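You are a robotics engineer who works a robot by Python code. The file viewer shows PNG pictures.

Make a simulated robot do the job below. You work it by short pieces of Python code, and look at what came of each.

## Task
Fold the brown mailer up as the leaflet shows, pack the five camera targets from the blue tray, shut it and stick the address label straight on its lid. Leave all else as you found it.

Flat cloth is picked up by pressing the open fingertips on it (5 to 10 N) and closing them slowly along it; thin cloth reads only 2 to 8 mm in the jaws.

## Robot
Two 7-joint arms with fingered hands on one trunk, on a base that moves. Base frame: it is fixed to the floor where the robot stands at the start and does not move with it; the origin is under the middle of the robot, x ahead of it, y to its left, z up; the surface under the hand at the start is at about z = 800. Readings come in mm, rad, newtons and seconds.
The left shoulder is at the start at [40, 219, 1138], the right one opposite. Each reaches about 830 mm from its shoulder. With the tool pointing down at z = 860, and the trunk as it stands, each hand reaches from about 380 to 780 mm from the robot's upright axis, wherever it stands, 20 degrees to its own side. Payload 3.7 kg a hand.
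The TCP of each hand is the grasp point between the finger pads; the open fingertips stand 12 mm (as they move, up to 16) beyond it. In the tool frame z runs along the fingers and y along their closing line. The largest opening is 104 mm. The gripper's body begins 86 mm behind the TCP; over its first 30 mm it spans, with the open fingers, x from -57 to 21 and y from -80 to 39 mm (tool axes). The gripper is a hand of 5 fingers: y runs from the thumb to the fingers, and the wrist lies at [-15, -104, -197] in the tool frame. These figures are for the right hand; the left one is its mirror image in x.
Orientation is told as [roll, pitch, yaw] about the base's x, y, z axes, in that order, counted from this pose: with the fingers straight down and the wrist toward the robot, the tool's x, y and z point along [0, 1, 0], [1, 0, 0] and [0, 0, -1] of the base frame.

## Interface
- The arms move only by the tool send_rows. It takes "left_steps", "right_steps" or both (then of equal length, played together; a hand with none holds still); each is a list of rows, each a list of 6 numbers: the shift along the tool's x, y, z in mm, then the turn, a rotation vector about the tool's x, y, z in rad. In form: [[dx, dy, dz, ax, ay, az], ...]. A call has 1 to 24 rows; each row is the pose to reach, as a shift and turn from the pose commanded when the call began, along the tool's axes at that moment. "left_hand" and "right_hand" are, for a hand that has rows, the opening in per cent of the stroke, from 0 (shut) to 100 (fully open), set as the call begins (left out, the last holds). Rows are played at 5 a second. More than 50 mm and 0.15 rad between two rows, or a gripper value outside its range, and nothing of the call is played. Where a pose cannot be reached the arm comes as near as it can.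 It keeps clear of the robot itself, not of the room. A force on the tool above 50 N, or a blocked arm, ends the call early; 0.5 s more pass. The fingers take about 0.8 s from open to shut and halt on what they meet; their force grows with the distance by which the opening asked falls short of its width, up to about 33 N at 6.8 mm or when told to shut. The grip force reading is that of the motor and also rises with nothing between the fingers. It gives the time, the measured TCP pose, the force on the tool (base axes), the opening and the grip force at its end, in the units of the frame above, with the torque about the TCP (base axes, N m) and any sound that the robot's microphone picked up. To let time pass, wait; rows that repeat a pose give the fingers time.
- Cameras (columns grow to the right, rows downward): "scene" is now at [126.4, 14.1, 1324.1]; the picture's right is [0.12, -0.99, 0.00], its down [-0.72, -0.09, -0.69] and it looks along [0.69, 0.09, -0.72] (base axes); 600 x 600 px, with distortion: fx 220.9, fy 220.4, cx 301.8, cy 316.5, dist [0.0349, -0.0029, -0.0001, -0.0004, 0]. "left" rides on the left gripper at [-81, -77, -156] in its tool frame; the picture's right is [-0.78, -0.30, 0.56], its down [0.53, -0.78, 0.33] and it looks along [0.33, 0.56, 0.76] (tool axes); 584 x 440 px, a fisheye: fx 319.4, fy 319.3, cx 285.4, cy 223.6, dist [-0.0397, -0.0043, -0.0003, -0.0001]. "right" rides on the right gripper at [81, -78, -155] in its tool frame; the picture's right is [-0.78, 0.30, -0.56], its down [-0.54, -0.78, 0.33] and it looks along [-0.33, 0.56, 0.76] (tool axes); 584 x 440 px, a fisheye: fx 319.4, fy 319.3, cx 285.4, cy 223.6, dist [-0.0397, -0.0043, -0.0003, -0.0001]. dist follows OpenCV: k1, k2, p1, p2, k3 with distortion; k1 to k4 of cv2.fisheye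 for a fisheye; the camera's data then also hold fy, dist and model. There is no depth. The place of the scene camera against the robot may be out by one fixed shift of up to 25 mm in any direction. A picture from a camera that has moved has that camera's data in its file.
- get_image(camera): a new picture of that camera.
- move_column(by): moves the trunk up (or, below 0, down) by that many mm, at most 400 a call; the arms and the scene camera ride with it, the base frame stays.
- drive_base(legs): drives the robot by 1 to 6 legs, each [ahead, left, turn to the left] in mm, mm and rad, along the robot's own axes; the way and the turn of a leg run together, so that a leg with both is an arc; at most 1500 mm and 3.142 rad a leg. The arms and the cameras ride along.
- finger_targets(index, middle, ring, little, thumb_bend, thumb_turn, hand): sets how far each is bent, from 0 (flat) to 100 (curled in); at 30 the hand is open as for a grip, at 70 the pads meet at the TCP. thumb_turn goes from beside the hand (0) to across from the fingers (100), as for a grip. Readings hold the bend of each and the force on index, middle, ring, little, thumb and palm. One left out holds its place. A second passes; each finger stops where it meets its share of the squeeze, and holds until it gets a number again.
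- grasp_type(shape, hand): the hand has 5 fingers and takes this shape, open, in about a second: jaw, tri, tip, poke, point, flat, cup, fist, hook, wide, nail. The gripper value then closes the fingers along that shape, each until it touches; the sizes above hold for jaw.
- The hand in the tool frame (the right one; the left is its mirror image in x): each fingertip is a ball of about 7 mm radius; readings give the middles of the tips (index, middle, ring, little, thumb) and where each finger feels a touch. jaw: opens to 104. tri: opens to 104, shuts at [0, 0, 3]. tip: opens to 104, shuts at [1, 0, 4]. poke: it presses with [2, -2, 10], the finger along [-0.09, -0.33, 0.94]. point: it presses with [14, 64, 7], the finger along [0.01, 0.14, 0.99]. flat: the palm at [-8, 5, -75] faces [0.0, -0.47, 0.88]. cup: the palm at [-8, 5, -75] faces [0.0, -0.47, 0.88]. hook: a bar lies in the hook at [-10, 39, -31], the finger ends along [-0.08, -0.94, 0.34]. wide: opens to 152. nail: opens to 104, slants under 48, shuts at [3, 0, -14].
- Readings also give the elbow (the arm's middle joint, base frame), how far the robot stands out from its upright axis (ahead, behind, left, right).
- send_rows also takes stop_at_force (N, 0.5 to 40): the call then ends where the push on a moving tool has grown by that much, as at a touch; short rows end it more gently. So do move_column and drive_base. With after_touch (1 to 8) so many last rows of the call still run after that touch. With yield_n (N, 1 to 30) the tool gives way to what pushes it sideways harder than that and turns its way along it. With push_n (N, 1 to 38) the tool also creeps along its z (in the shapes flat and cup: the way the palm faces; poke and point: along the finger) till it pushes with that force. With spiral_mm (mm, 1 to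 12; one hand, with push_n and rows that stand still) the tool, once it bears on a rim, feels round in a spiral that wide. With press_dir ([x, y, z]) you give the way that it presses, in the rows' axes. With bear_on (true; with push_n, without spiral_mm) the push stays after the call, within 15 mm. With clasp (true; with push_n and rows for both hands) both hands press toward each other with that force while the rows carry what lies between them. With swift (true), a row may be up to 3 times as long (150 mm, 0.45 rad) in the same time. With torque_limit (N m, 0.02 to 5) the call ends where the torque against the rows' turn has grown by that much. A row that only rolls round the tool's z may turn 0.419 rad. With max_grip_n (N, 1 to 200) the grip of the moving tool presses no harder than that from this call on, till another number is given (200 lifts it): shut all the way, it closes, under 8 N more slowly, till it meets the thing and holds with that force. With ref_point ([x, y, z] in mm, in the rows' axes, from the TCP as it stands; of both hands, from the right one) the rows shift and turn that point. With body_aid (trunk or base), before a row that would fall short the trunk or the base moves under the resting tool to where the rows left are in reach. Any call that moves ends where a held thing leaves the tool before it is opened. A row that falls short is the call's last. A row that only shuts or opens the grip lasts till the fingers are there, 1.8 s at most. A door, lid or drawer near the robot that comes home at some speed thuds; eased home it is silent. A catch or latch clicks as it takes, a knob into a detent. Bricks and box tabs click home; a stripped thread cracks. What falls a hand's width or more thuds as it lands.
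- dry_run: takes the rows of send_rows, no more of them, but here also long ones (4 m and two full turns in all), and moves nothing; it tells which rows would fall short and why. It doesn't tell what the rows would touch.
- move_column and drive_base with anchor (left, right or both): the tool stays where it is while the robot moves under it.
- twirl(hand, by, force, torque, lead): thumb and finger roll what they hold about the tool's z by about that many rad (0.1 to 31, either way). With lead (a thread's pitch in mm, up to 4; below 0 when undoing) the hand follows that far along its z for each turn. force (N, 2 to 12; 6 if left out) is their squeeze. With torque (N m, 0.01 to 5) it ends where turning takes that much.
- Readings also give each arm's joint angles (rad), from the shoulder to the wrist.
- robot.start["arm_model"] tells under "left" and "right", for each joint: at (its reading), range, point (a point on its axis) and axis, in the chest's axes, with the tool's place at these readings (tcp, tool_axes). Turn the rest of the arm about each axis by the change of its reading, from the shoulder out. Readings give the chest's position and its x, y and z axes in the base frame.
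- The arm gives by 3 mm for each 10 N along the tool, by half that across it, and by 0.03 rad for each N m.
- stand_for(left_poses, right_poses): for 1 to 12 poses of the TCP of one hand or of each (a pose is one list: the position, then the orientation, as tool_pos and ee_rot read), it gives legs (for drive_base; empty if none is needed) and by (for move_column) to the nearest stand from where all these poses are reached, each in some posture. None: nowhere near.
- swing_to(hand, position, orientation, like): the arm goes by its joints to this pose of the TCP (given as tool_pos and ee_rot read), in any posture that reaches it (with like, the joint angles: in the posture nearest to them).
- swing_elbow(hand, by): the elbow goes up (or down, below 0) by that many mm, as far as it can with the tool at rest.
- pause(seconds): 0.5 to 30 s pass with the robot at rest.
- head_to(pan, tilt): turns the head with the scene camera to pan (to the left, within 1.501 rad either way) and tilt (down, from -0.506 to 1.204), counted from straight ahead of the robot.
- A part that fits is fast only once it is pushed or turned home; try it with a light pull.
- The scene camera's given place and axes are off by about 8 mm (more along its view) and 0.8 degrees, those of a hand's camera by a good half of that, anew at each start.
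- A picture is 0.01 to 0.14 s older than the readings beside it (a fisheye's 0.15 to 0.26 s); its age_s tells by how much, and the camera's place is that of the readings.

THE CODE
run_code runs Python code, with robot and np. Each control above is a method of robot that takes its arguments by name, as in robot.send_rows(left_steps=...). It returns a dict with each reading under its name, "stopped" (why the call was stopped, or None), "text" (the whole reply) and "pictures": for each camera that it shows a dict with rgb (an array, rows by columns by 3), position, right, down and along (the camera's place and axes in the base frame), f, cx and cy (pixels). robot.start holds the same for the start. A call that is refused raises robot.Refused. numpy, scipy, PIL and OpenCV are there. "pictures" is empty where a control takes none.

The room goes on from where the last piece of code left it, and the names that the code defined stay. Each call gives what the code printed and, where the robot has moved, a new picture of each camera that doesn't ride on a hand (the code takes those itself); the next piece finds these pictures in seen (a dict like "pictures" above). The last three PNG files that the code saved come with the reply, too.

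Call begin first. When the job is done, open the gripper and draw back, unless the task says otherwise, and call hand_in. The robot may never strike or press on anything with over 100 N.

Request:
begin()

```text
The code runs in /workdir/runs/start0.
time_s: 0.0
left_tool_pos: [406.0, 269.4, 1021.0]
left_ee_rot: [-0.002, 0.0, 0.0]
left_wrist_force: [0.0, 0.3, 0.0]
left_wrist_torque: [0.03, -0.01, 0.04]
left_grip_width: 103.5
left_grasp_force: 0.1
left_shape: jaw
left_bend: [30.0, 30.0, 30.0, 30.0, 30.0, 97.0]
left_finger forces: [0.1, 0.0, 0.0, 0.0, 0.1, 0.1]
left_fingertips: [[-6.3, 57.8, 3.2], [11.0, 59.3, 3.6], [28.2, 60.0, 0.1], [43.1, 57.4, -19.2], [0.4, -59.1, 1.9]]
left_joint angles: [1.114, 1.203, -0.709, 2.321, 1.189, -1.644, 0.944]
left_elbow: [161.2, 508.5, 1095.7]
right_tool_pos: [472.4, -120.7, 1017.1]
right_ee_rot: [-0.001, 0.0, 0.0]
right_wrist_force: [0.3, 0.2, 0.0]
right_wrist_torque: [0.01, -0.01, -0.02]
right_grip_width: 103.6
right_grasp_force: 0.0
right_shape: jaw
right_bend: [30.0, 30.0, 30.0, 30.0, 30.0, 97.0]
right_finger forces: [0.1, 0.0, 0.1, 0.1, 0.1, 0.1]
right_fingertips: [[6.0, 58.0, 2.8], [-11.1, 59.6, 4.8], [-28.2, 59.6, 0.4], [-42.3, 56.6, -18.9], [-0.4, -60.0, 2.4]]
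right_joint angles: [1.391, 0.654, -1.08, 2.075, -2.166, 1.789, -1.951]
right_elbow: [299.7, -398.3, 1101.8]
trunk travel left (down, up): [-375.0, 96.0]
robot x, y, heading: [-3.5, 2.5, -0.002]
stands out: [548.0, 359.0, 586.0, 471.0]
chest position: [0.6, 1.3, 1137.2]
chest axes: [[1.0, 0.0, -0.0017], [0.0, 1.0, -0.0008], [0.0017, 0.0008, 1.0]]
head pan, tilt: [0.124, 0.805]
at 0 s; pictures: scene
```

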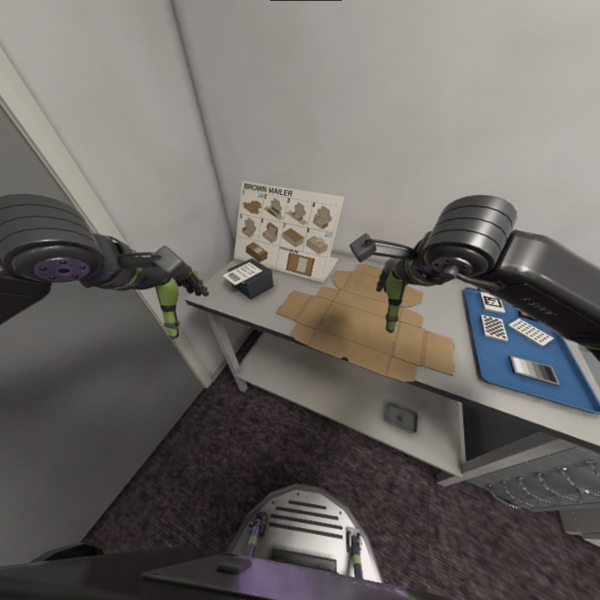

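```python
import os, cv2, json
from PIL import Image
print(os.getcwd())
print({k:(v if k!='pictures' else None) for k,v in robot.start.items() if k not in ('text',)})
def save(im,name,scale=1,crop=None):
    a=im['rgb'] if isinstance(im,dict) else im
    if crop: a=a[crop[1]:crop[3],crop[0]:crop[2]]
    if scale!=1: a=cv2.resize(a,None,fx=scale,fy=scale,interpolation=cv2.INTER_CUBIC)
    Image.fromarray(a).save(name)
r=robot.get_image(camera='scene'); print(r['text']); S=r['pictures']['scene']
print({k:v for k,v in S.items() if k!='rgb'})
save(S,'s.png',3,(200,160,600,440))
L=robot.get_image(camera='left')['pictures']['left']; R=robot.get_image(camera='right')['pictures']['right']
print({k:v for k,v in L.items() if k!='rgb'})
save(L,'l.png',2); save(R,'r.png',2)
```

```text
/workdir/runs/start0
{'stopped': None, 'time_s': 0.0, 'left_tool_pos': [406.0, 269.4, 1021.0], 'left_ee_rot': [-0.002, 0.0, 0.0], 'left_wrist_force': [0.0, 0.3, 0.0], 'left_wrist_torque': [0.03, -0.01, 0.04], 'left_grip_width': 103.5, 'left_grasp_force': 0.1, 'left_shape': 'jaw', 'left_bend': [30.0, 30.0, 30.0, 30.0, 30.0, 97.0], 'left_finger forces': [0.1, 0.0, 0.0, 0.0, 0.1, 0.1], 'left_fingertips': [[-6.3, 57.8, 3.2], [11.0, 59.3, 3.6], [28.2, 60.0, 0.1], [43.1, 57.4, -19.2], [0.4, -59.1, 1.9]], 'left_joint angles': [1.114, 1.203, -0.709, 2.321, 1.189, -1.644, 0.944], 'left_elbow': [161.2, 508.5, 1095.7], 'right_tool_pos': [472.4, -120.7, 1017.1], 'right_ee_rot': [-0.001, 0.0, 0.0], 'right_wrist_force': [0.3, 0.2, 0.0], 'right_wrist_torque': [0.01, -0.01, -0.02], 'right_grip_width': 103.6, 'right_grasp_force': 0.0, 'right_shape': 'jaw', 'right_bend': [30.0, 30.0, 30.0, 30.0, 30.0, 97.0], 'right_finger forces': [0.1, 0.0, 0.1, 0.1, 0.1, 0.1], 'right_fingertips': [[6.0, 58.0, 2.8], [-11.1, 59.6, 4.8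], [-28.2, 59.6, 0.4], [-42.3, 56.6, -18.9], [-0.4, -60.0, 2.4]], 'right_joint angles': [1.391, 0.654, -1.08, 2.075, -2.166, 1.789, -1.951], 'right_elbow': [299.7, -398.3, 1101.8], 'trunk travel left (down, up)': [-375.0, 96.0], 'robot x, y, heading': [-3.5, 2.5, -0.002], 'stands out': [548.0, 359.0, 586.0, 471.0], 'chest position': [0.6, 1.3, 1137.2], 'chest axes': [[1.0, 0.0, -0.0017], [0.0, 1.0, -0.0008], [0.0017, 0.0008, 1.0]], 'head pan, tilt': [0.124, 0.805], 'pictures': None, 'arm_model': {'left': {'at': [1.11265, 1.20183, -0.7093, 2.32146, 1.18787, -1.6434, 0.94475], 'range': [[-1.15192, 2.96706], [-0.40143, 2.56563], [-2.56563, 2.56563], [0.03491, 2.51327], [-2.86234, 2.86234], [-2.00713, 2.00713], [-3.00197, 3.00197]], 'point': [[38.1, 149.8, 0.8], [38.1, 218.3, 0.8], [68.9, 307.0, -14.2], [158.4, 509.5, -41.1], [214.7, 444.1, 0.6], [298.9, 283.2, 82.3], [332.0, 283.2, 38.4]], 'axis': [[0.0, -1.0, -0.0008], [0.4408, -0.0007, 0.8976], [-0.3238, -0.9328, 0.1583], [0.3482, -0.273, -0.8968], [-0.4224, 0.8083, -0.4101], [-0.6462, -0.5858, -0.4891], [-0.6033, -0.0005, 0.7975]], 'slides': [False, False, False, False, False, False, False], 'tcp': [403.7, 268.3, -114.8], 'tool_axes': [[-0.0002, 1.0, 0.0004], [1.0, 0.0002, 0.0018], [0.0018, 0.0004, -1.0]]}, 'right': {'at': [1.39103, 0.6538, -1.08001, 2.0745, -2.16613, 1.78844, -1.95093], 'range': [[-1.15192, 2.96706], [-0.40143, 2.56563], [-2.56563, 2.56563], [0.03491, 2.51327], [-2.86234, 2.86234], [-2.00713, 2.00713], [-3.00197, 3.00197]], 'point': [[38.1, -151.5, 0.5], [38.1, -220.0, 0.5], [112.5, -277.9, -12.9], [298.2, -398.9, -36.9], [332.6, -317.9, 0.9], [364.1, -137.4, 78.9], [397.3, -137.4, 35.0]], 'axis': [[0.0, -1.0, -0.0008], [-0.1772, 0.0008, -0.9842], [0.7812, -0.6081, -0.1411], [-0.1259, -0.3749, 0.9185],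 [0.1585, 0.9064, 0.3916], [-0.7403, 0.3715, -0.5603], [0.6037, 0.0006, -0.7972]], 'slides': [False, False, False, False, False, False, False], 'tcp': [469.1, -122.3, -118.1], 'tool_axes': [[0.0, 1.0, 0.0007], [1.0, 0.0, 0.0024], [0.0024, 0.0007, -1.0]]}}}
taken
{'position': array([ 126.4,   14.1, 1324.1]), 'right': array([ 1.243e-01, -9.922e-01,  6.000e-04]), 'down': array([-0.7158, -0.09  , -0.6925]), 'along': array([ 0.6871,  0.0857, -0.7215]), 'f': 220.9, 'cx': 301.8, 'cy': 316.5, 'fy': 220.4, 'dist': array([ 0.0349, -0.0029, -0.0001, -0.0004,  0.    ]), 'model': 'radial', 'age_s': 0.02}
{'position': array([ 329.5,  189. , 1175.8]), 'right': array([-0.2965, -0.7775, -0.5547]), 'down': array([-0.7775,  0.5338, -0.3326]), 'along': array([ 0.5546,  0.3327, -0.7627]), 'f': 319.4, 'cx': 285.4, 'cy': 223.6, 'fy': 319.3, 'dist': array([-0.0397, -0.0043, -0.0003, -0.0001]), 'model': 'fisheye', 'age_s': 0.19}
at 0 s; pictures: s.png, l.png, r.png
```

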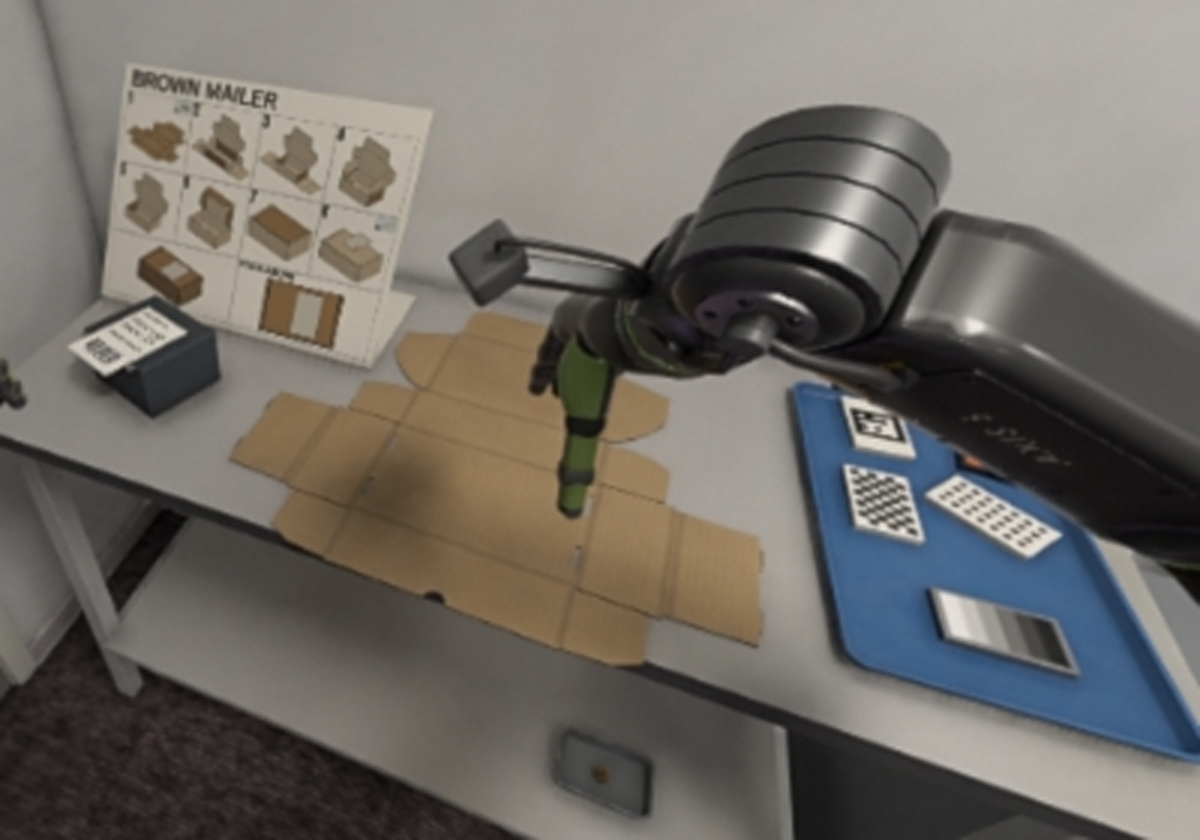

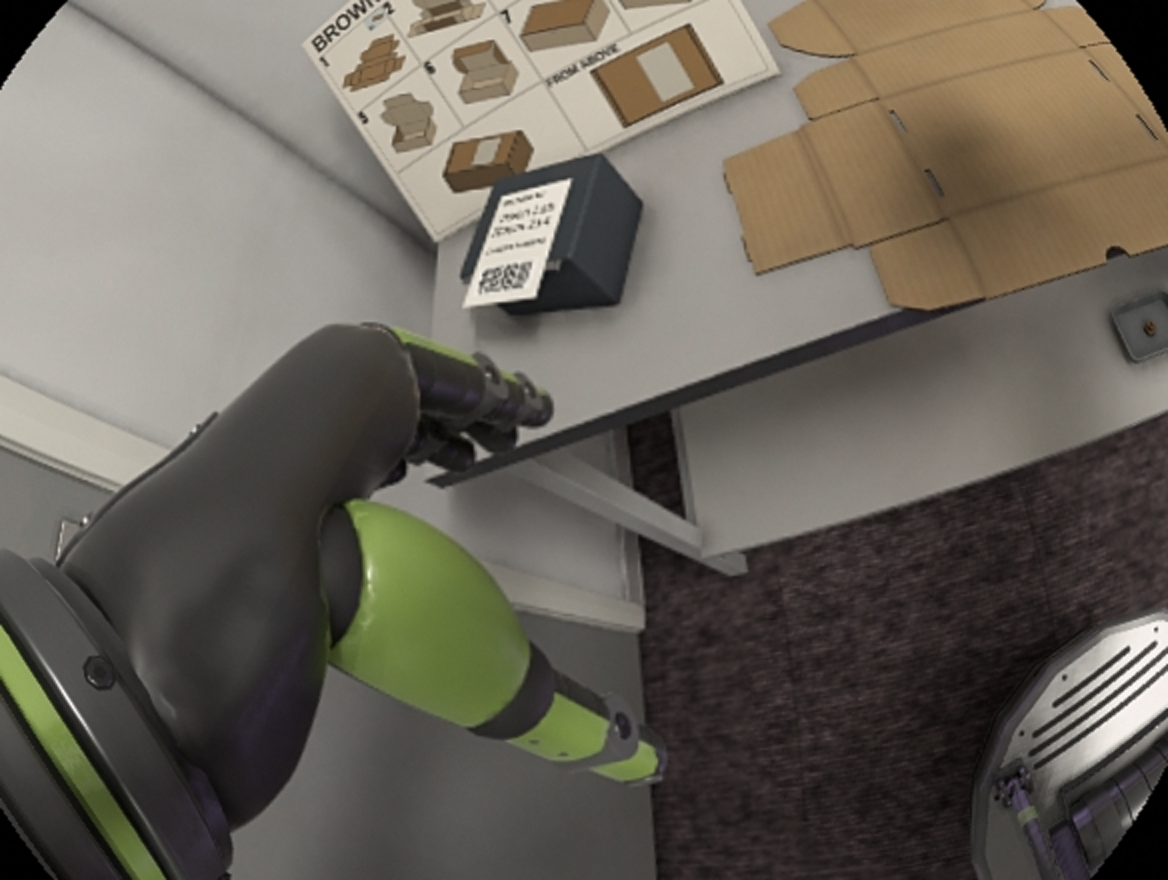

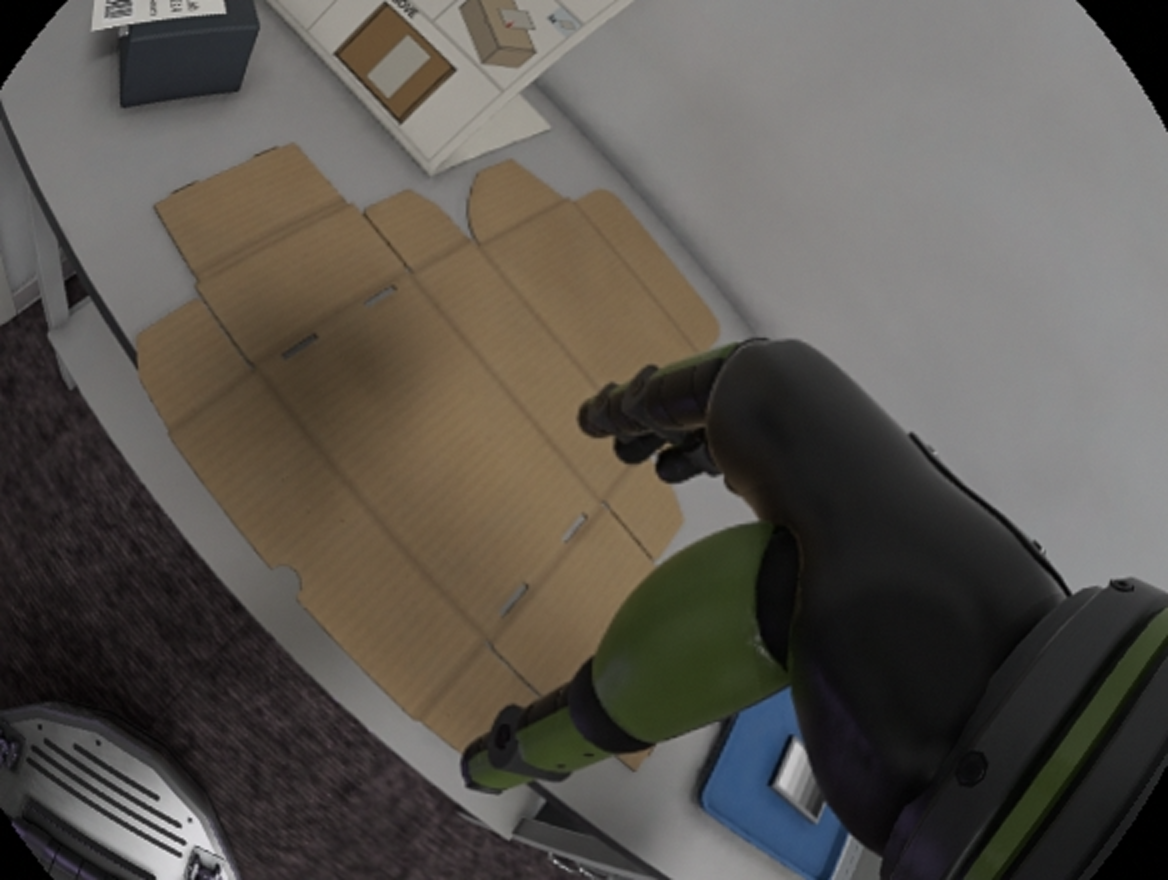

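```python
lib = r'''
import numpy as np, cv2, time
from PIL import Image
from scipy.spatial.transform import Rotation as Rot
R0=np.array([[0,1,0],[1,0,0],[0,0,-1]],float).T
def rpy2R(e): return Rot.from_euler('xyz',e).as_matrix()@R0
def R2rpy(R): return Rot.from_matrix(R@R0.T).as_euler('xyz')
def save(im,name,scale=1,crop=None):
    a=im['rgb'] if isinstance(im,dict) else im
    if crop: a=a[crop[1]:crop[3],crop[0]:crop[2]]
    if scale!=1: a=cv2.resize(a,None,fx=scale,fy=scale,interpolation=cv2.INTER_CUBIC)
    Image.fromarray(np.ascontiguousarray(a)).save(name)
def camR(c):
    M=np.array([c['right'],c['down'],c['along']],float)
    u,s,v=np.linalg.svd(M); return u@v
def proj(c,P):
    P=np.asarray(P,float); sh=P.shape[:-1]
    q=(P.reshape(-1,3)-np.array(c['position']))@camR(c).T
    d=np.array(c['dist'])
    if c['model']=='fisheye':
        r=np.hypot(q[:,0],q[:,1])+1e-12; th=np.arctan2(r,q[:,2])
        td=th*(1+d[0]*th**2+d[1]*th**4+d[2]*th**6+d[3]*th**8)
        td=np.where(th>1.4,50,td)
        x=q[:,0]/r*td; y=q[:,1]/r*td
    else:
        z=np.maximum(q[:,2],1e-3)
        x0=q[:,0]/z; y0=q[:,1]/z; r2=x0**2+y0**2
        k=1+d[0]*r2+d[1]*r2**2+d[4]*r2**3
        x=x0*k+2*d[2]*x0*y0+d[3]*(r2+2*x0**2); y=y0*k+d[2]*(r2+2*y0**2)+2*d[3]*x0*y0
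        x=np.where(r2>7,50,x)
    return np.stack([c['f']*x+c['cx'],c['fy']*y+c['cy']],-1).reshape(sh+(2,))
def ray(c,uv):
    K=np.array([[c['f'],0,c['cx']],[0,c['fy'],c['cy']],[0,0,1.]])
    p=np.array(uv,float).reshape(1,1,2)
    if c['model']=='fisheye': n=cv2.fisheye.undistortPoints(p,K,np.array(c['dist'],float)).ravel()
    else: n=cv2.undistortPoints(p,K,np.array(c['dist'],float)).ravel()
    v=camR(c).T@np.array([n[0],n[1],1]); return v/np.linalg.norm(v)
def onz(c,uv,z):
    v=ray(c,uv); p=np.array(c['position'],float); return p+v*(z-p[2])/v[2]
def onplane(c,uv,p0,n):
    v=ray(c,uv); p=np.array(c['position'],float); return p+v*np.dot(np.array(p0)-p,n)/np.dot(v,n)
def tri(obs):
    A=np.zeros((3,3)); b=np.zeros(3)
    for c,uv in obs:
        v=ray(c,uv); M=np.eye(3)-np.outer(v,v); A+=M; b+=M@np.array(c['position'])
    P=np.linalg.solve(A,b)
    return P,[float(np.linalg.norm(np.cross(P-np.array(c['position']),ray(c,uv)))) for c,uv in obs]
def rect(c,o,ex,ey,W,H,res=1.):
    u,v=np.meshgrid(np.arange(W)*res,np.arange(H)*res)
    P=np.array(o,float)+u[...,None]*np.array(ex,float)+v[...,None]*np.array(ey,float)
    m=proj(c,P).astype(np.float32)
    return cv2.remap(c['rgb'],m[...,0],m[...,1],cv2.INTER_CUBIC)
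def ortho(c,z,x0,x1,y0,y1,res=1.,grid=50):
    # up = +x, left = +y
    W=int((y1-y0)/res); H=int((x1-x0)/res)
    a=rect(c,[x1,y1,z],[0,-1,0],[-1,0,0],W,H,res).copy()
    if grid:
        b=a.copy()
        for x in range(int(np.ceil(x0/grid))*grid,int(x1)+1,grid):
            r=int(round((x1-x)/res)); cv2.line(b,(0,r),(W,r),(0,255,255),1)
        for y in range(int(np.ceil(y0/grid))*grid,int(y1)+1,grid):
            r=int(round((y1-y)/res)); cv2.line(b,(r,0),(r,H),(0,255,255),1)
        a=cv2.addWeighted(a,0.75,b,0.25,0)
        for x in range(int(np.ceil(x0/grid))*grid,int(x1)+1,grid):
            r=int(round((x1-x)/res)); cv2.putText(a,str(x),(2,r-2),0,0.4,(255,0,0),1)
        for y in range(int(np.ceil(y0/grid))*grid,int(y1)+1,grid):
            r=int(round((y1-y)/res)); cv2.putText(a,str(y),(r+2,12),0,0.4,(255,0,0),1)
    return a
def pin(c,target,fov=50,N=900,up=(0,0,1)):
    # virtual pinhole view toward target
    p=np.array(c['position'],float); a=np.array(target,float)-p; a/=np.linalg.norm(a)
    r=np.cross(a,up); r/=np.linalg.norm(r); d=np.cross(a,r)
    h=np.tan(np.radians(fov/2))*100
    return rect(c,p+100*a-h*r-h*d,r,d,N,N,2*h/N)
'''
open('lib.py','w').write(lib); exec(lib)
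np.set_printoptions(precision=1,suppress=True,linewidth=200)
save(ortho(S,800,200,900,-700,400,1.0),'o1.png')
save(ortho(R,800,200,900,-500,400,0.8),'o2.png')
save(ortho(L,800,200,900,-500,400,0.8),'o3.png')
```

```text
at 0 s; pictures: o1.png, o2.png, o3.png
```

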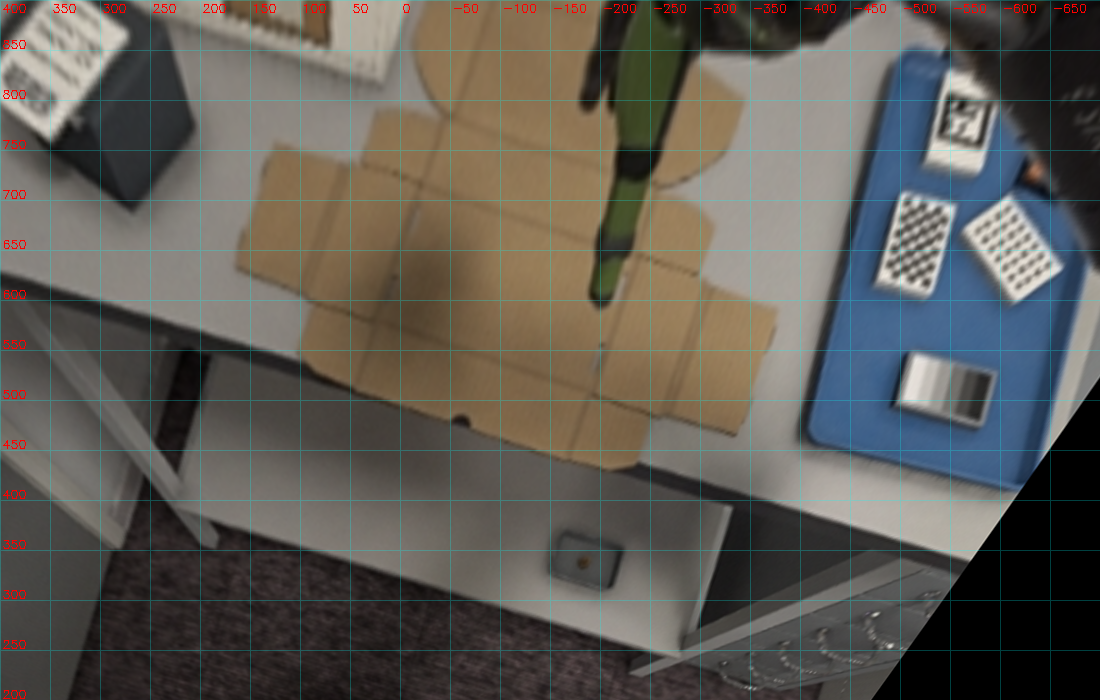

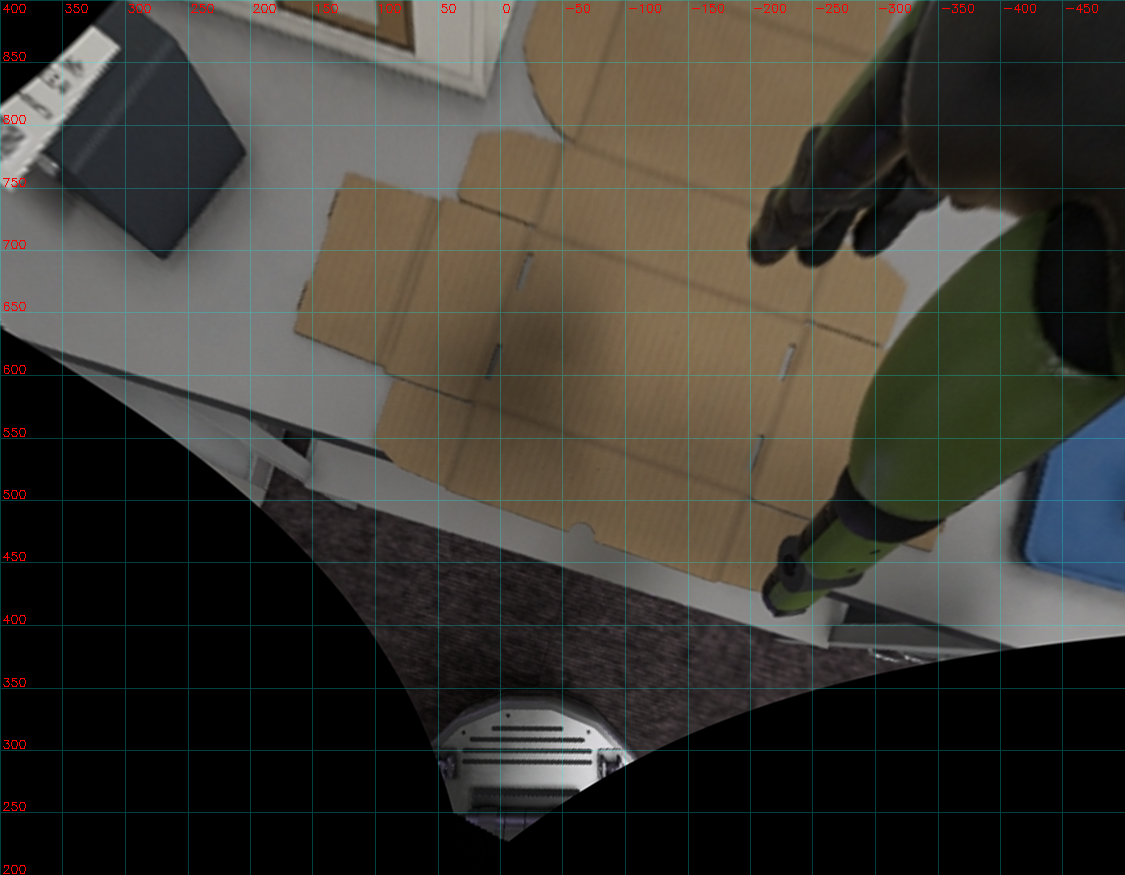

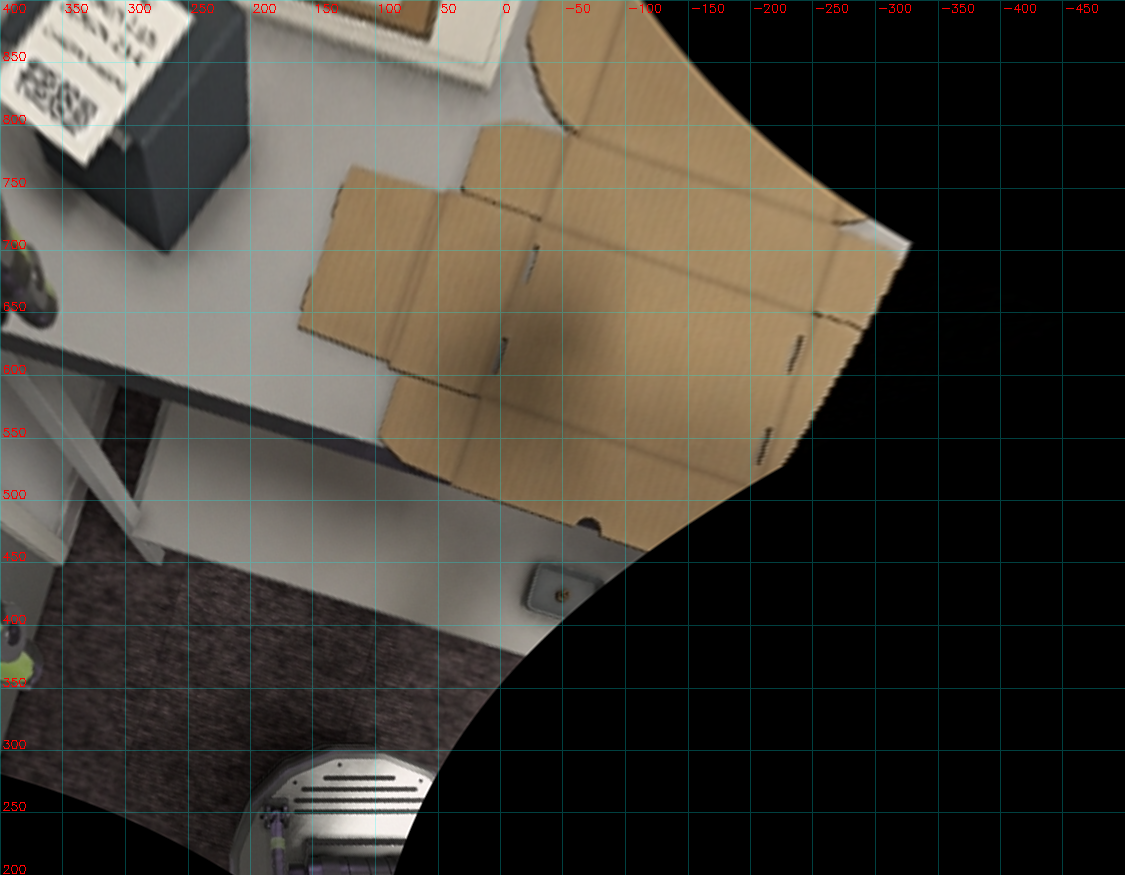

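```python
lib2 = r'''
ST={}
CMD={}
def upd(r):
    for k,v in r.items():
        if k not in('pictures',): ST[k]=v
    return r
def meas(h): return np.array(ST[h+'_tool_pos'],float), rpy2R(ST[h+'_ee_rot'])
def sync(h=None):
    for k in ([h] if h else ['left','right']): CMD[k]=meas(k)
def brief(r=None,hs=('left','right')):
    r=r or ST
    s='t=%.1f stopped=%s'%(r.get('time_s',0),r.get('stopped'))
    for h in hs:
        if h+'_tool_pos' in r:
            s+='\n %s p=%s rpy=%s F=%s w=%s ff=%s'%(h,r[h+'_tool_pos'],r[h+'_ee_rot'],r.get(h+'_wrist_force'),r.get(h+'_grip_width'),r.get(h+'_finger forces'))
    for k in r:
        if 'sound' in k or 'heard' in k or 'touch' in k: s+='\n %s: %s'%(k,r[k])
    print(s)
def interp(p0,Ra,p1,Rb,step=40,astep=0.12,nmin=1):
    rv=Rot.from_matrix(Ra.T@Rb).as_rotvec()
    n=max(nmin,int(np.ceil(np.linalg.norm(p1-p0)/step)),int(np.ceil(np.linalg.norm(rv)/astep)))
    return [(p0+(p1-p0)*i/n, Ra@Rot.from_rotvec(rv*i/n).as_matrix()) for i in range(1,n+1)]
def torows(h,poses):
    p0,Ra=CMD[h]
    return [[float(x) for x in np.r_[Ra.T@(p-p0),Rot.from_matrix(Ra.T@Rb).as_rotvec()]] for p,Rb in poses]
def img(c): return robot.get_image(camera=c)['pictures'][c]
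def campose(h,p,Rm):
    s=-1 if h=='left' else 1
    return p+Rm@np.array([81*s,-77.5,-155.5]), Rm@np.array([-0.33*s,0.56,0.76])
def dry(left=None,right=None):
    kw={}
    if left: kw['left_steps']=torows('left',left)
    if right: kw['right_steps']=torows('right',right)
    return robot.dry_run(**kw)['text']
'''
open('lib2.py','w').write(lib2); exec(lib2)
upd(robot.start); sync()
# leaflet corners
print(tri([(S,(200+128/3,160+64/3)),(L,(303/2,44/2))]))
print(tri([(S,(200+371/3,160+366/3)),(L,(779/2,74/2)),(R,(431/2,175/2))]))
print(tri([(S,(200+103/3,160+296/3)),(L,(437/2,241/2))]))
print('label',tri([(S,(200+69/3,160+348/3)),(L,(464/2,306/2))]),tri([(S,(200+106/3,160+377/3)),(L,(536/2,298/2)),(R,(92/2,29/2))]))
print('card', tri([(S,(200+231/3,160+459/3)),(L,(757/2,274/2)),(R,(154/2,207/2))]))
print(dry(left=[(np.array([560,150,1050.]),rpy2R([0,-0.5,-0.6]))]))
```

```text
(array([1023.7,  348.9, 1076.7]), [4.362482828228837, 4.362482828228709])
(array([821.2,  13.1, 801.9]), [3.280955959612031, 2.4113679172611255, 1.8239271182681376])
(array([901.8, 395.8, 829.4]), [6.402814082936659, 6.402814082936526])
label (array([727.8, 365.5, 868.2]), [5.283879365493037, 5.283879365492669]) (array([676.1, 303.3, 873.4]), [6.017145019062273, 2.751028796577463, 3.3396416995175167])
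card (array([633.2, 161.2, 801.4]), [2.420179939798265, 2.2951007811403175, 0.7652428379124921])
every row is in reach
left fingertips at the last pose, as now bent (base frame): [[600.0, 115.0, 1075.0], [611.0, 128.0, 1075.0], [619.0, 143.0, 1079.0], [618.0, 162.0, 1094.0], [518.0, 178.0, 1020.0]]
at 0 s; pictures: scene
```

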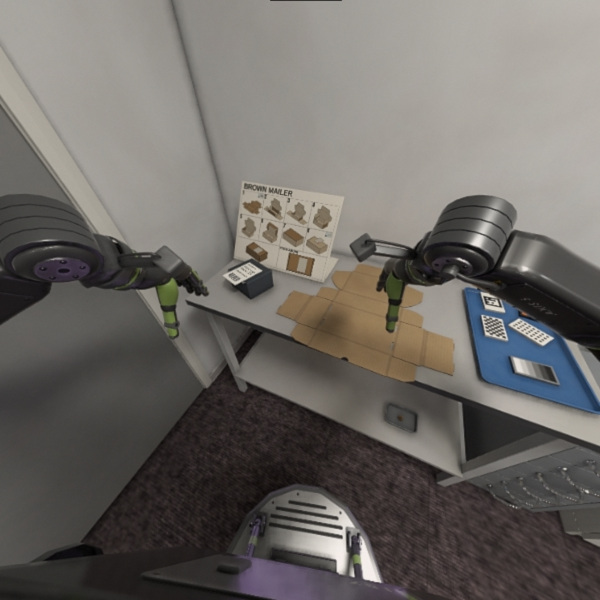

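```python
lib3 = r'''
def play(left=None,right=None,quiet=False,**kw):
    """left/right: lists of (p,R) already at row spacing"""
    n=max(len(left or []),len(right or []))
    P={}
    for h,l in (('left',left),('right',right)):
        if l: P[h]=list(l)+[l[-1]]*(n-len(l))
    for i in range(0,n,24):
        k=dict(kw)
        for h in P: k[h+'_steps']=torows(h,P[h][i:i+24])
        r=upd(robot.send_rows(**k))
        if r['stopped']:
            for h in P: sync(h)
            print('STOPPED:',r['stopped'])
            break
        for h in P:
            CMD[h]=P[h][min(i+23,n-1)]
            if 'push_n' in kw or 'yield_n' in kw: sync(h)
    for ln in r['text'].split('\n'):
        if any(w in ln for w in ('short','sound','heard','click','thud','crack','hear')): print('  >>',ln)
    if not quiet: brief(r,tuple(P))
    return r
def path(h,wps,step=40,astep=0.12,nmin=1):
    p,Ra=CMD[h]; out=[]
    for w in wps:
        q=np.array(w[0],float); Rb=Ra if w[1] is None else (w[1] if np.ndim(w[1])==2 else rpy2R(w[1]))
        out+=interp(p,Ra,q,Rb,step,astep,nmin); p,Ra=q,Rb
    return out
def go(h,p,R=None,step=40,astep=0.12,hand=None,nmin=1,**kw):
    if hand is not None: kw[h+'_hand']=hand
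    return play(**{h:path(h,[(p,R)],step,astep,nmin)},**kw)
def go2(pl,Rl,pr,Rr,step=40,astep=0.12,**kw):
    a=path('left',[(pl,Rl)],step,astep); b=path('right',[(pr,Rr)],step,astep); n=max(len(a),len(b))
    return play(path('left',[(pl,Rl)],step,astep,n),path('right',[(pr,Rr)],step,astep,n),**kw)
'''
open('lib3.py','w').write(lib3); exec(lib3)
tp=np.array([720,170,1030.]); tR=rpy2R([0,-0.35,-0.75])
print(campose('left',tp,tR))
print(dry(left=path('left',[(tp,tR)])))
r=go('left',tp,tR); print(r['text'])
L=img('left'); save(L,'l.png',2)
save(pin(L,[925,190,935],80,1200),'l2.png')
```

```text
(array([ 572.5,  196.7, 1149.5]), array([ 0.8, -0.3, -0.5]))
every row is in reach
left fingertips at the last pose, as now bent (base frame): [[757.0, 128.0, 1047.0], [769.0, 139.0, 1047.0], [780.0, 152.0, 1051.0], [784.0, 169.0, 1067.0], [680.0, 207.0, 1008.0]]
t=2.5 stopped=None
 left p=[720.1, 171.3, 1029.6] rpy=[-0.005, -0.345, -0.75] F=[-0.3, 0.5, 0.6] w=103.8 ff=[0.0, 0.0, 0.0, 0.1, 0.0, 0.2]
time_s: 2.5
left_tool_pos: [720.1, 171.3, 1029.6]
left_ee_rot: [-0.005, -0.345, -0.75]
left_wrist_force: [-0.3, 0.5, 0.6]
left_wrist_torque: [-0.01, 0.01, 0.0]
left_grip_width: 103.8
left_grasp_force: 0.0
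left_shape: jaw
left_bend: [30.0, 30.0, 30.0, 30.0, 30.0, 97.0]
left_finger forces: [0.0, 0.0, 0.0, 0.1, 0.0, 0.2]
left_fingertips: [[-6.3, 57.8, 3.2], [11.0, 59.3, 3.6], [28.2, 60.0, 0.1], [43.1, 57.4, -19.2], [0.4, -59.1, 1.9]]
left_joint angles: [1.349, 0.414, -0.724, 0.838, 1.393, -1.089, -0.585]
left_elbow: [335.6, 336.7, 1089.2]
right_tool_pos: [472.0, -121.7, 1017.4]
right_ee_rot: [-0.003, 0.0, 0.0]
right_wrist_force: [0.4, 0.3, -0.2]
right_wrist_torque: [-0.04, 0.0, -0.03]
right_grip_width: 103.6
right_grasp_force: 0.0
right_shape: jaw
right_bend: [30.0, 30.0, 30.0, 30.0, 30.0, 97.0]
right_finger forces: [0.1, 0.0, 0.1, 0.0, 0.0, 0.1]
right_fingertips: [[6.0, 58.0, 2.8], [-11.1, 59.6, 4.8], [-28.2, 59.6, 0.4], [-42.3, 56.6, -18.9], [-0.4, -60.0, 2.4]]
right_joint angles: [1.393, 0.654, -1.079, 2.08, -2.164, 1.792, -1.946]
right_elbow: [299.6, -398.8, 1101.2]
left joints allow a turn about the tool's z of: [0.349, -2.094]
trunk travel left (down, up): [-375.0, 96.0]
robot x, y, heading: [-3.5, 2.5, -0.002]
stands out: [795.0, 359.0, 409.0, 471.0]
chest position: [3.7, 0.5, 1137.4]
chest axes: [[1.0, 0.0001, -0.0026], [-0.0001, 1.0, -0.0004], [0.0026, 0.0004, 1.0]]
head pan, tilt: [0.124, 0.805]
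at 2 s; pictures: scene, l.png, l2.png
```

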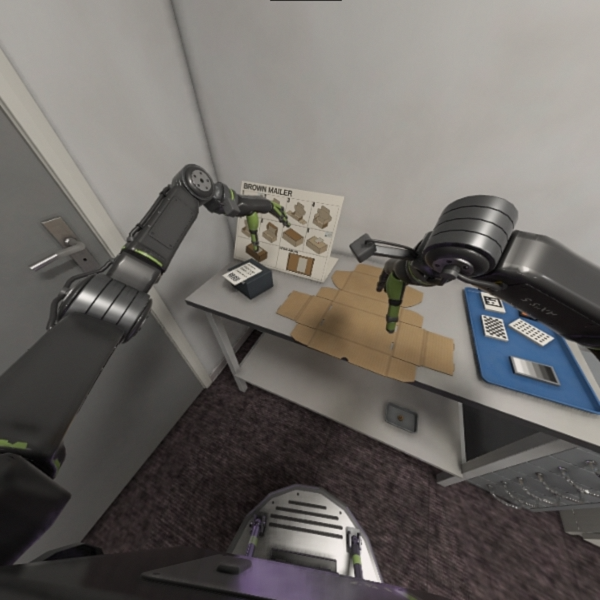

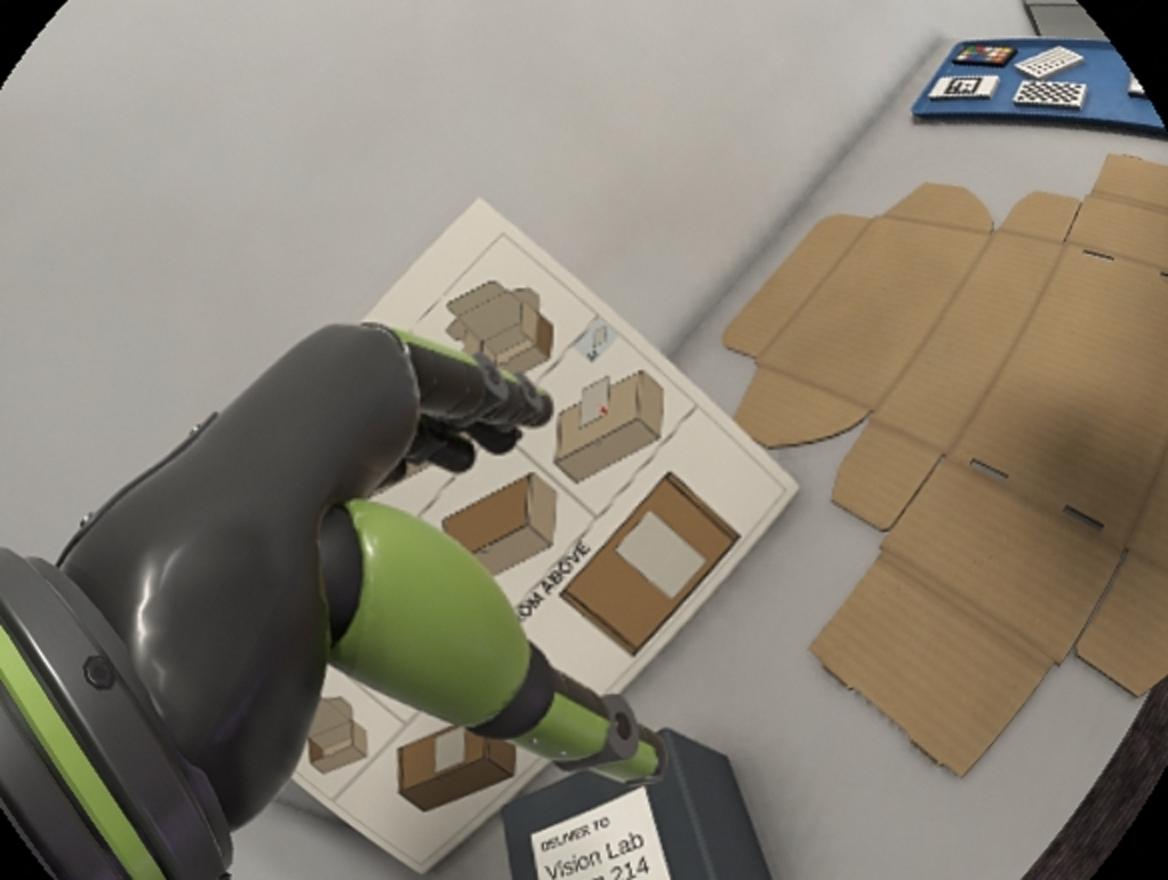

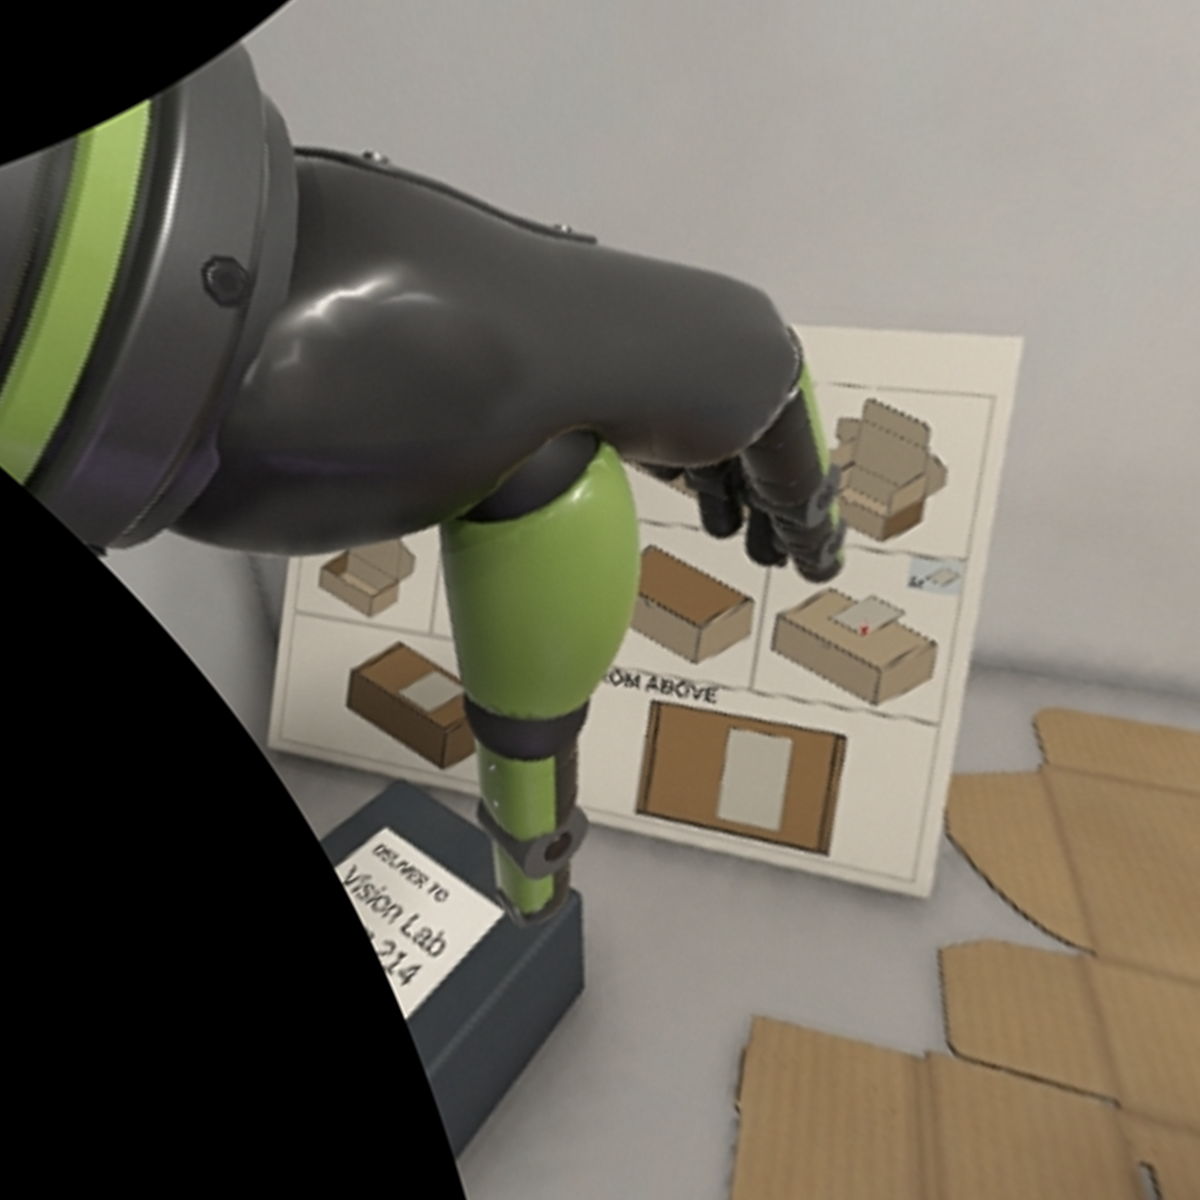

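```python
L1=L
tp=np.array([730,290,1030.]); tR=rpy2R([0,-0.25,-0.05])
print(campose('left',tp,tR))
print(dry(left=path('left',[(tp,tR)])))
r=go('left',tp,tR)
L=img('left'); save(L,'l.png',2)
save(pin(L,[925,190,935],60,1200),'l2.png')
```

```text
(array([ 612.5,  214.8, 1161.5]), array([ 0.7,  0.3, -0.6]))
every row is in reach
left fingertips at the last pose, as now bent (base frame): [[786.0, 281.0, 1042.0], [789.0, 298.0, 1041.0], [789.0, 315.0, 1045.0], [783.0, 330.0, 1063.0], [673.0, 293.0, 1014.0]]
t=4.8 stopped=None
 left p=[729.9, 291.2, 1029.0] rpy=[0.0, -0.249, -0.05] F=[0.9, -0.7, -0.1] w=103.8 ff=[0.1, 0.1, 0.0, 0.0, 0.1, 0.1]
at 5 s; pictures: scene, l.png, l2.png
```

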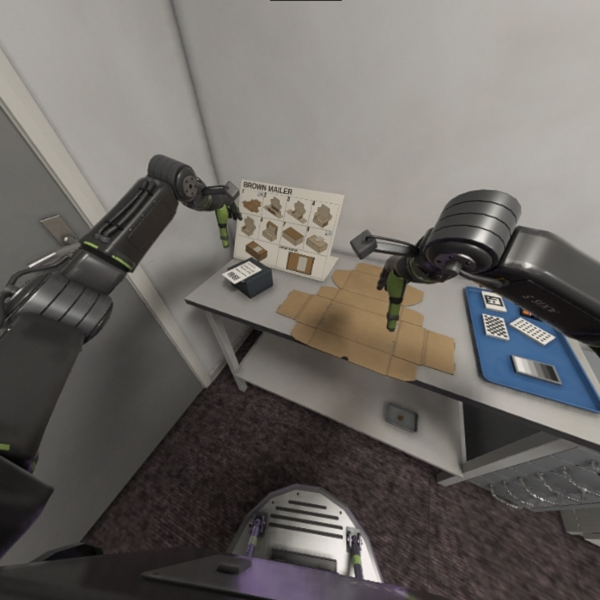

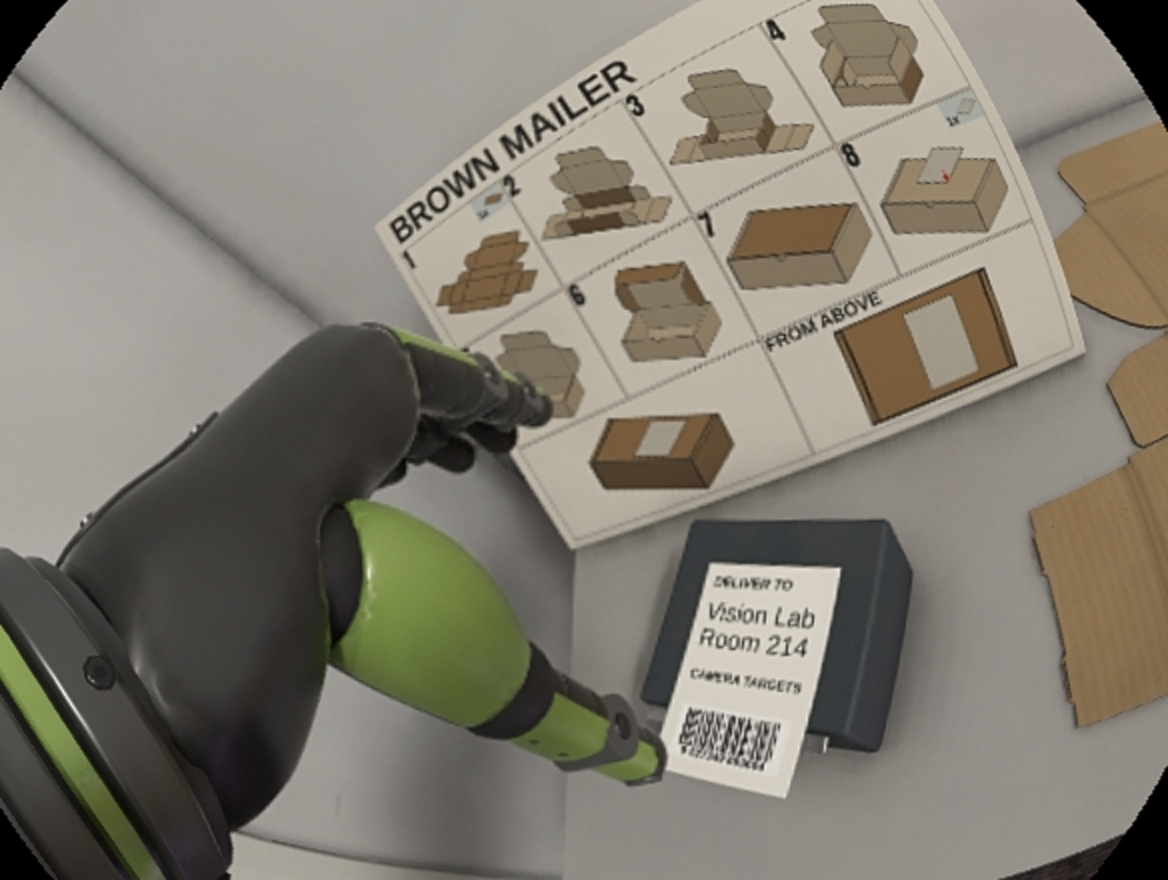

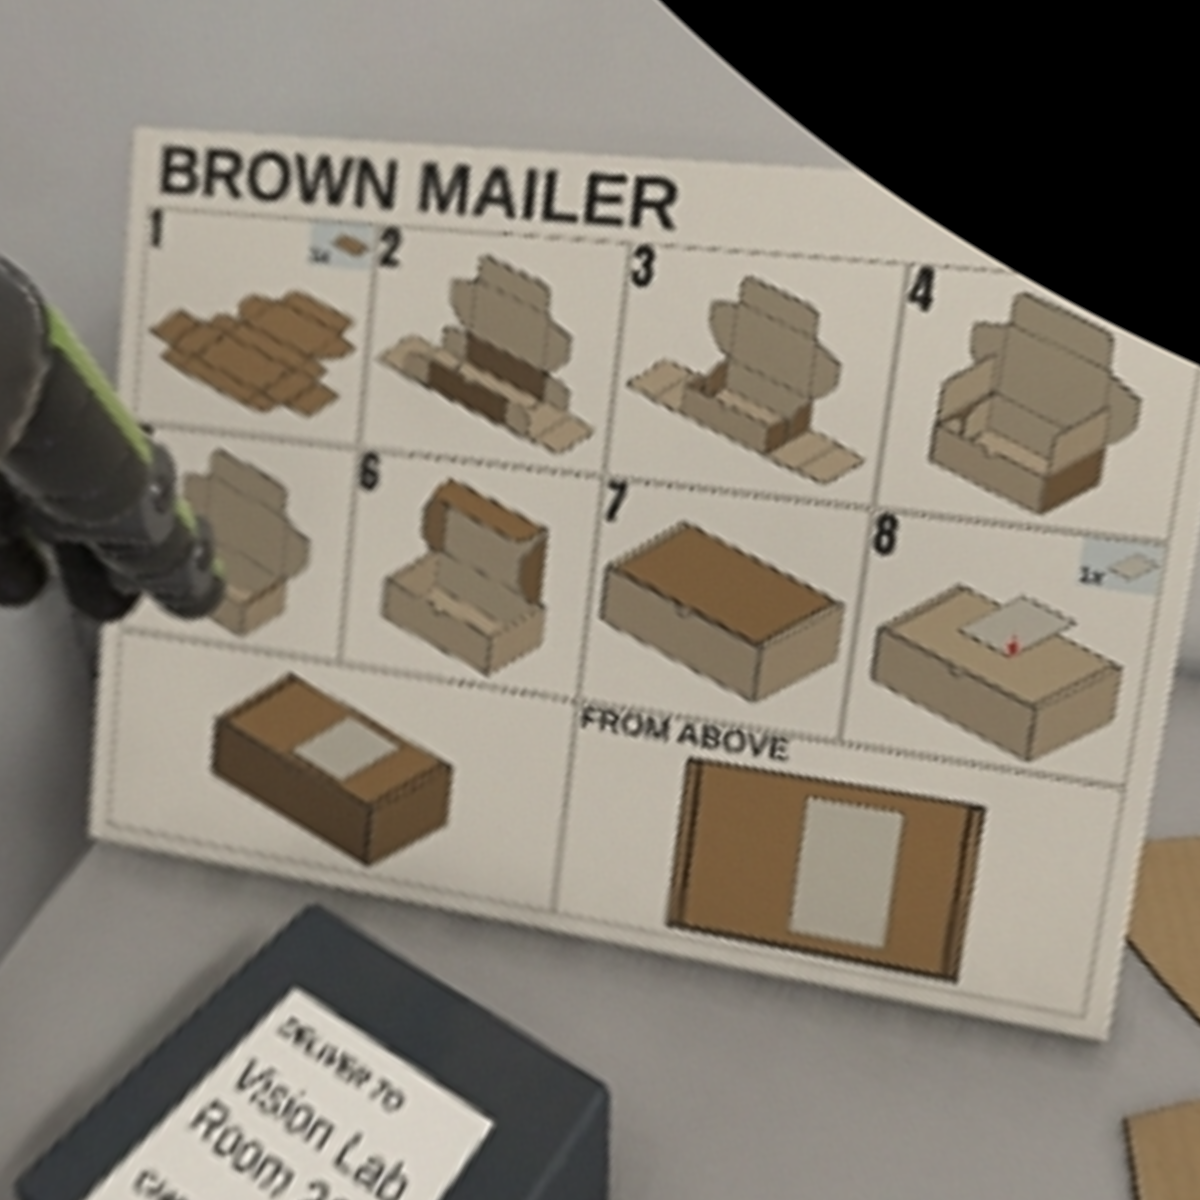

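```python
L2=L
# leaflet plane
c1,e1=tri([(L1,(480/2,198/2)),(S,(200+433/3,160+110/3))])
c2,e2=tri([(L1,(799/2,487/2)),(L2,(1085/2,352/2))])
c3,e3=tri([(L1,(424/2,873/2)),(L2,(574/2,549/2))])
print(c1,e1,c2,e2,c3,e3)
ex=(c2-c3)/np.linalg.norm(c2-c3); ey=c2-c1; ey-=ex*(ey@ex); Hh=np.linalg.norm(ey); ey/=Hh
print(np.linalg.norm(c2-c3),Hh)
save(rect(L2,c3-ey*(Hh+5)-ex*5,ex,ey,1400,1050,0.3),'leaf.png')
r=go('left',[560,300,1050],[0,0,-0.2],quiet=True)
L3=img('left'); save(L3,'l.png',2)
r=upd(robot.head_to(pan=0.9,tilt=0.6)); S2=img('scene'); save(S2,'s2.png',2)
r=upd(robot.head_to(pan=-0.6,tilt=0.8))
```

```text
[ 944.3  -25.9 1069. ] [5.2331975709356975, 5.233197570935268] [791.1  33.  842.6] [0.625363112484745, 0.62536311248475] [913.3 398.  834.8] [0.7876560052083518, 0.7876560052084233]
384.99677924338664 279.3253914080492
at 10 s; pictures: scene, leaf.png, l.png, s2.png
```

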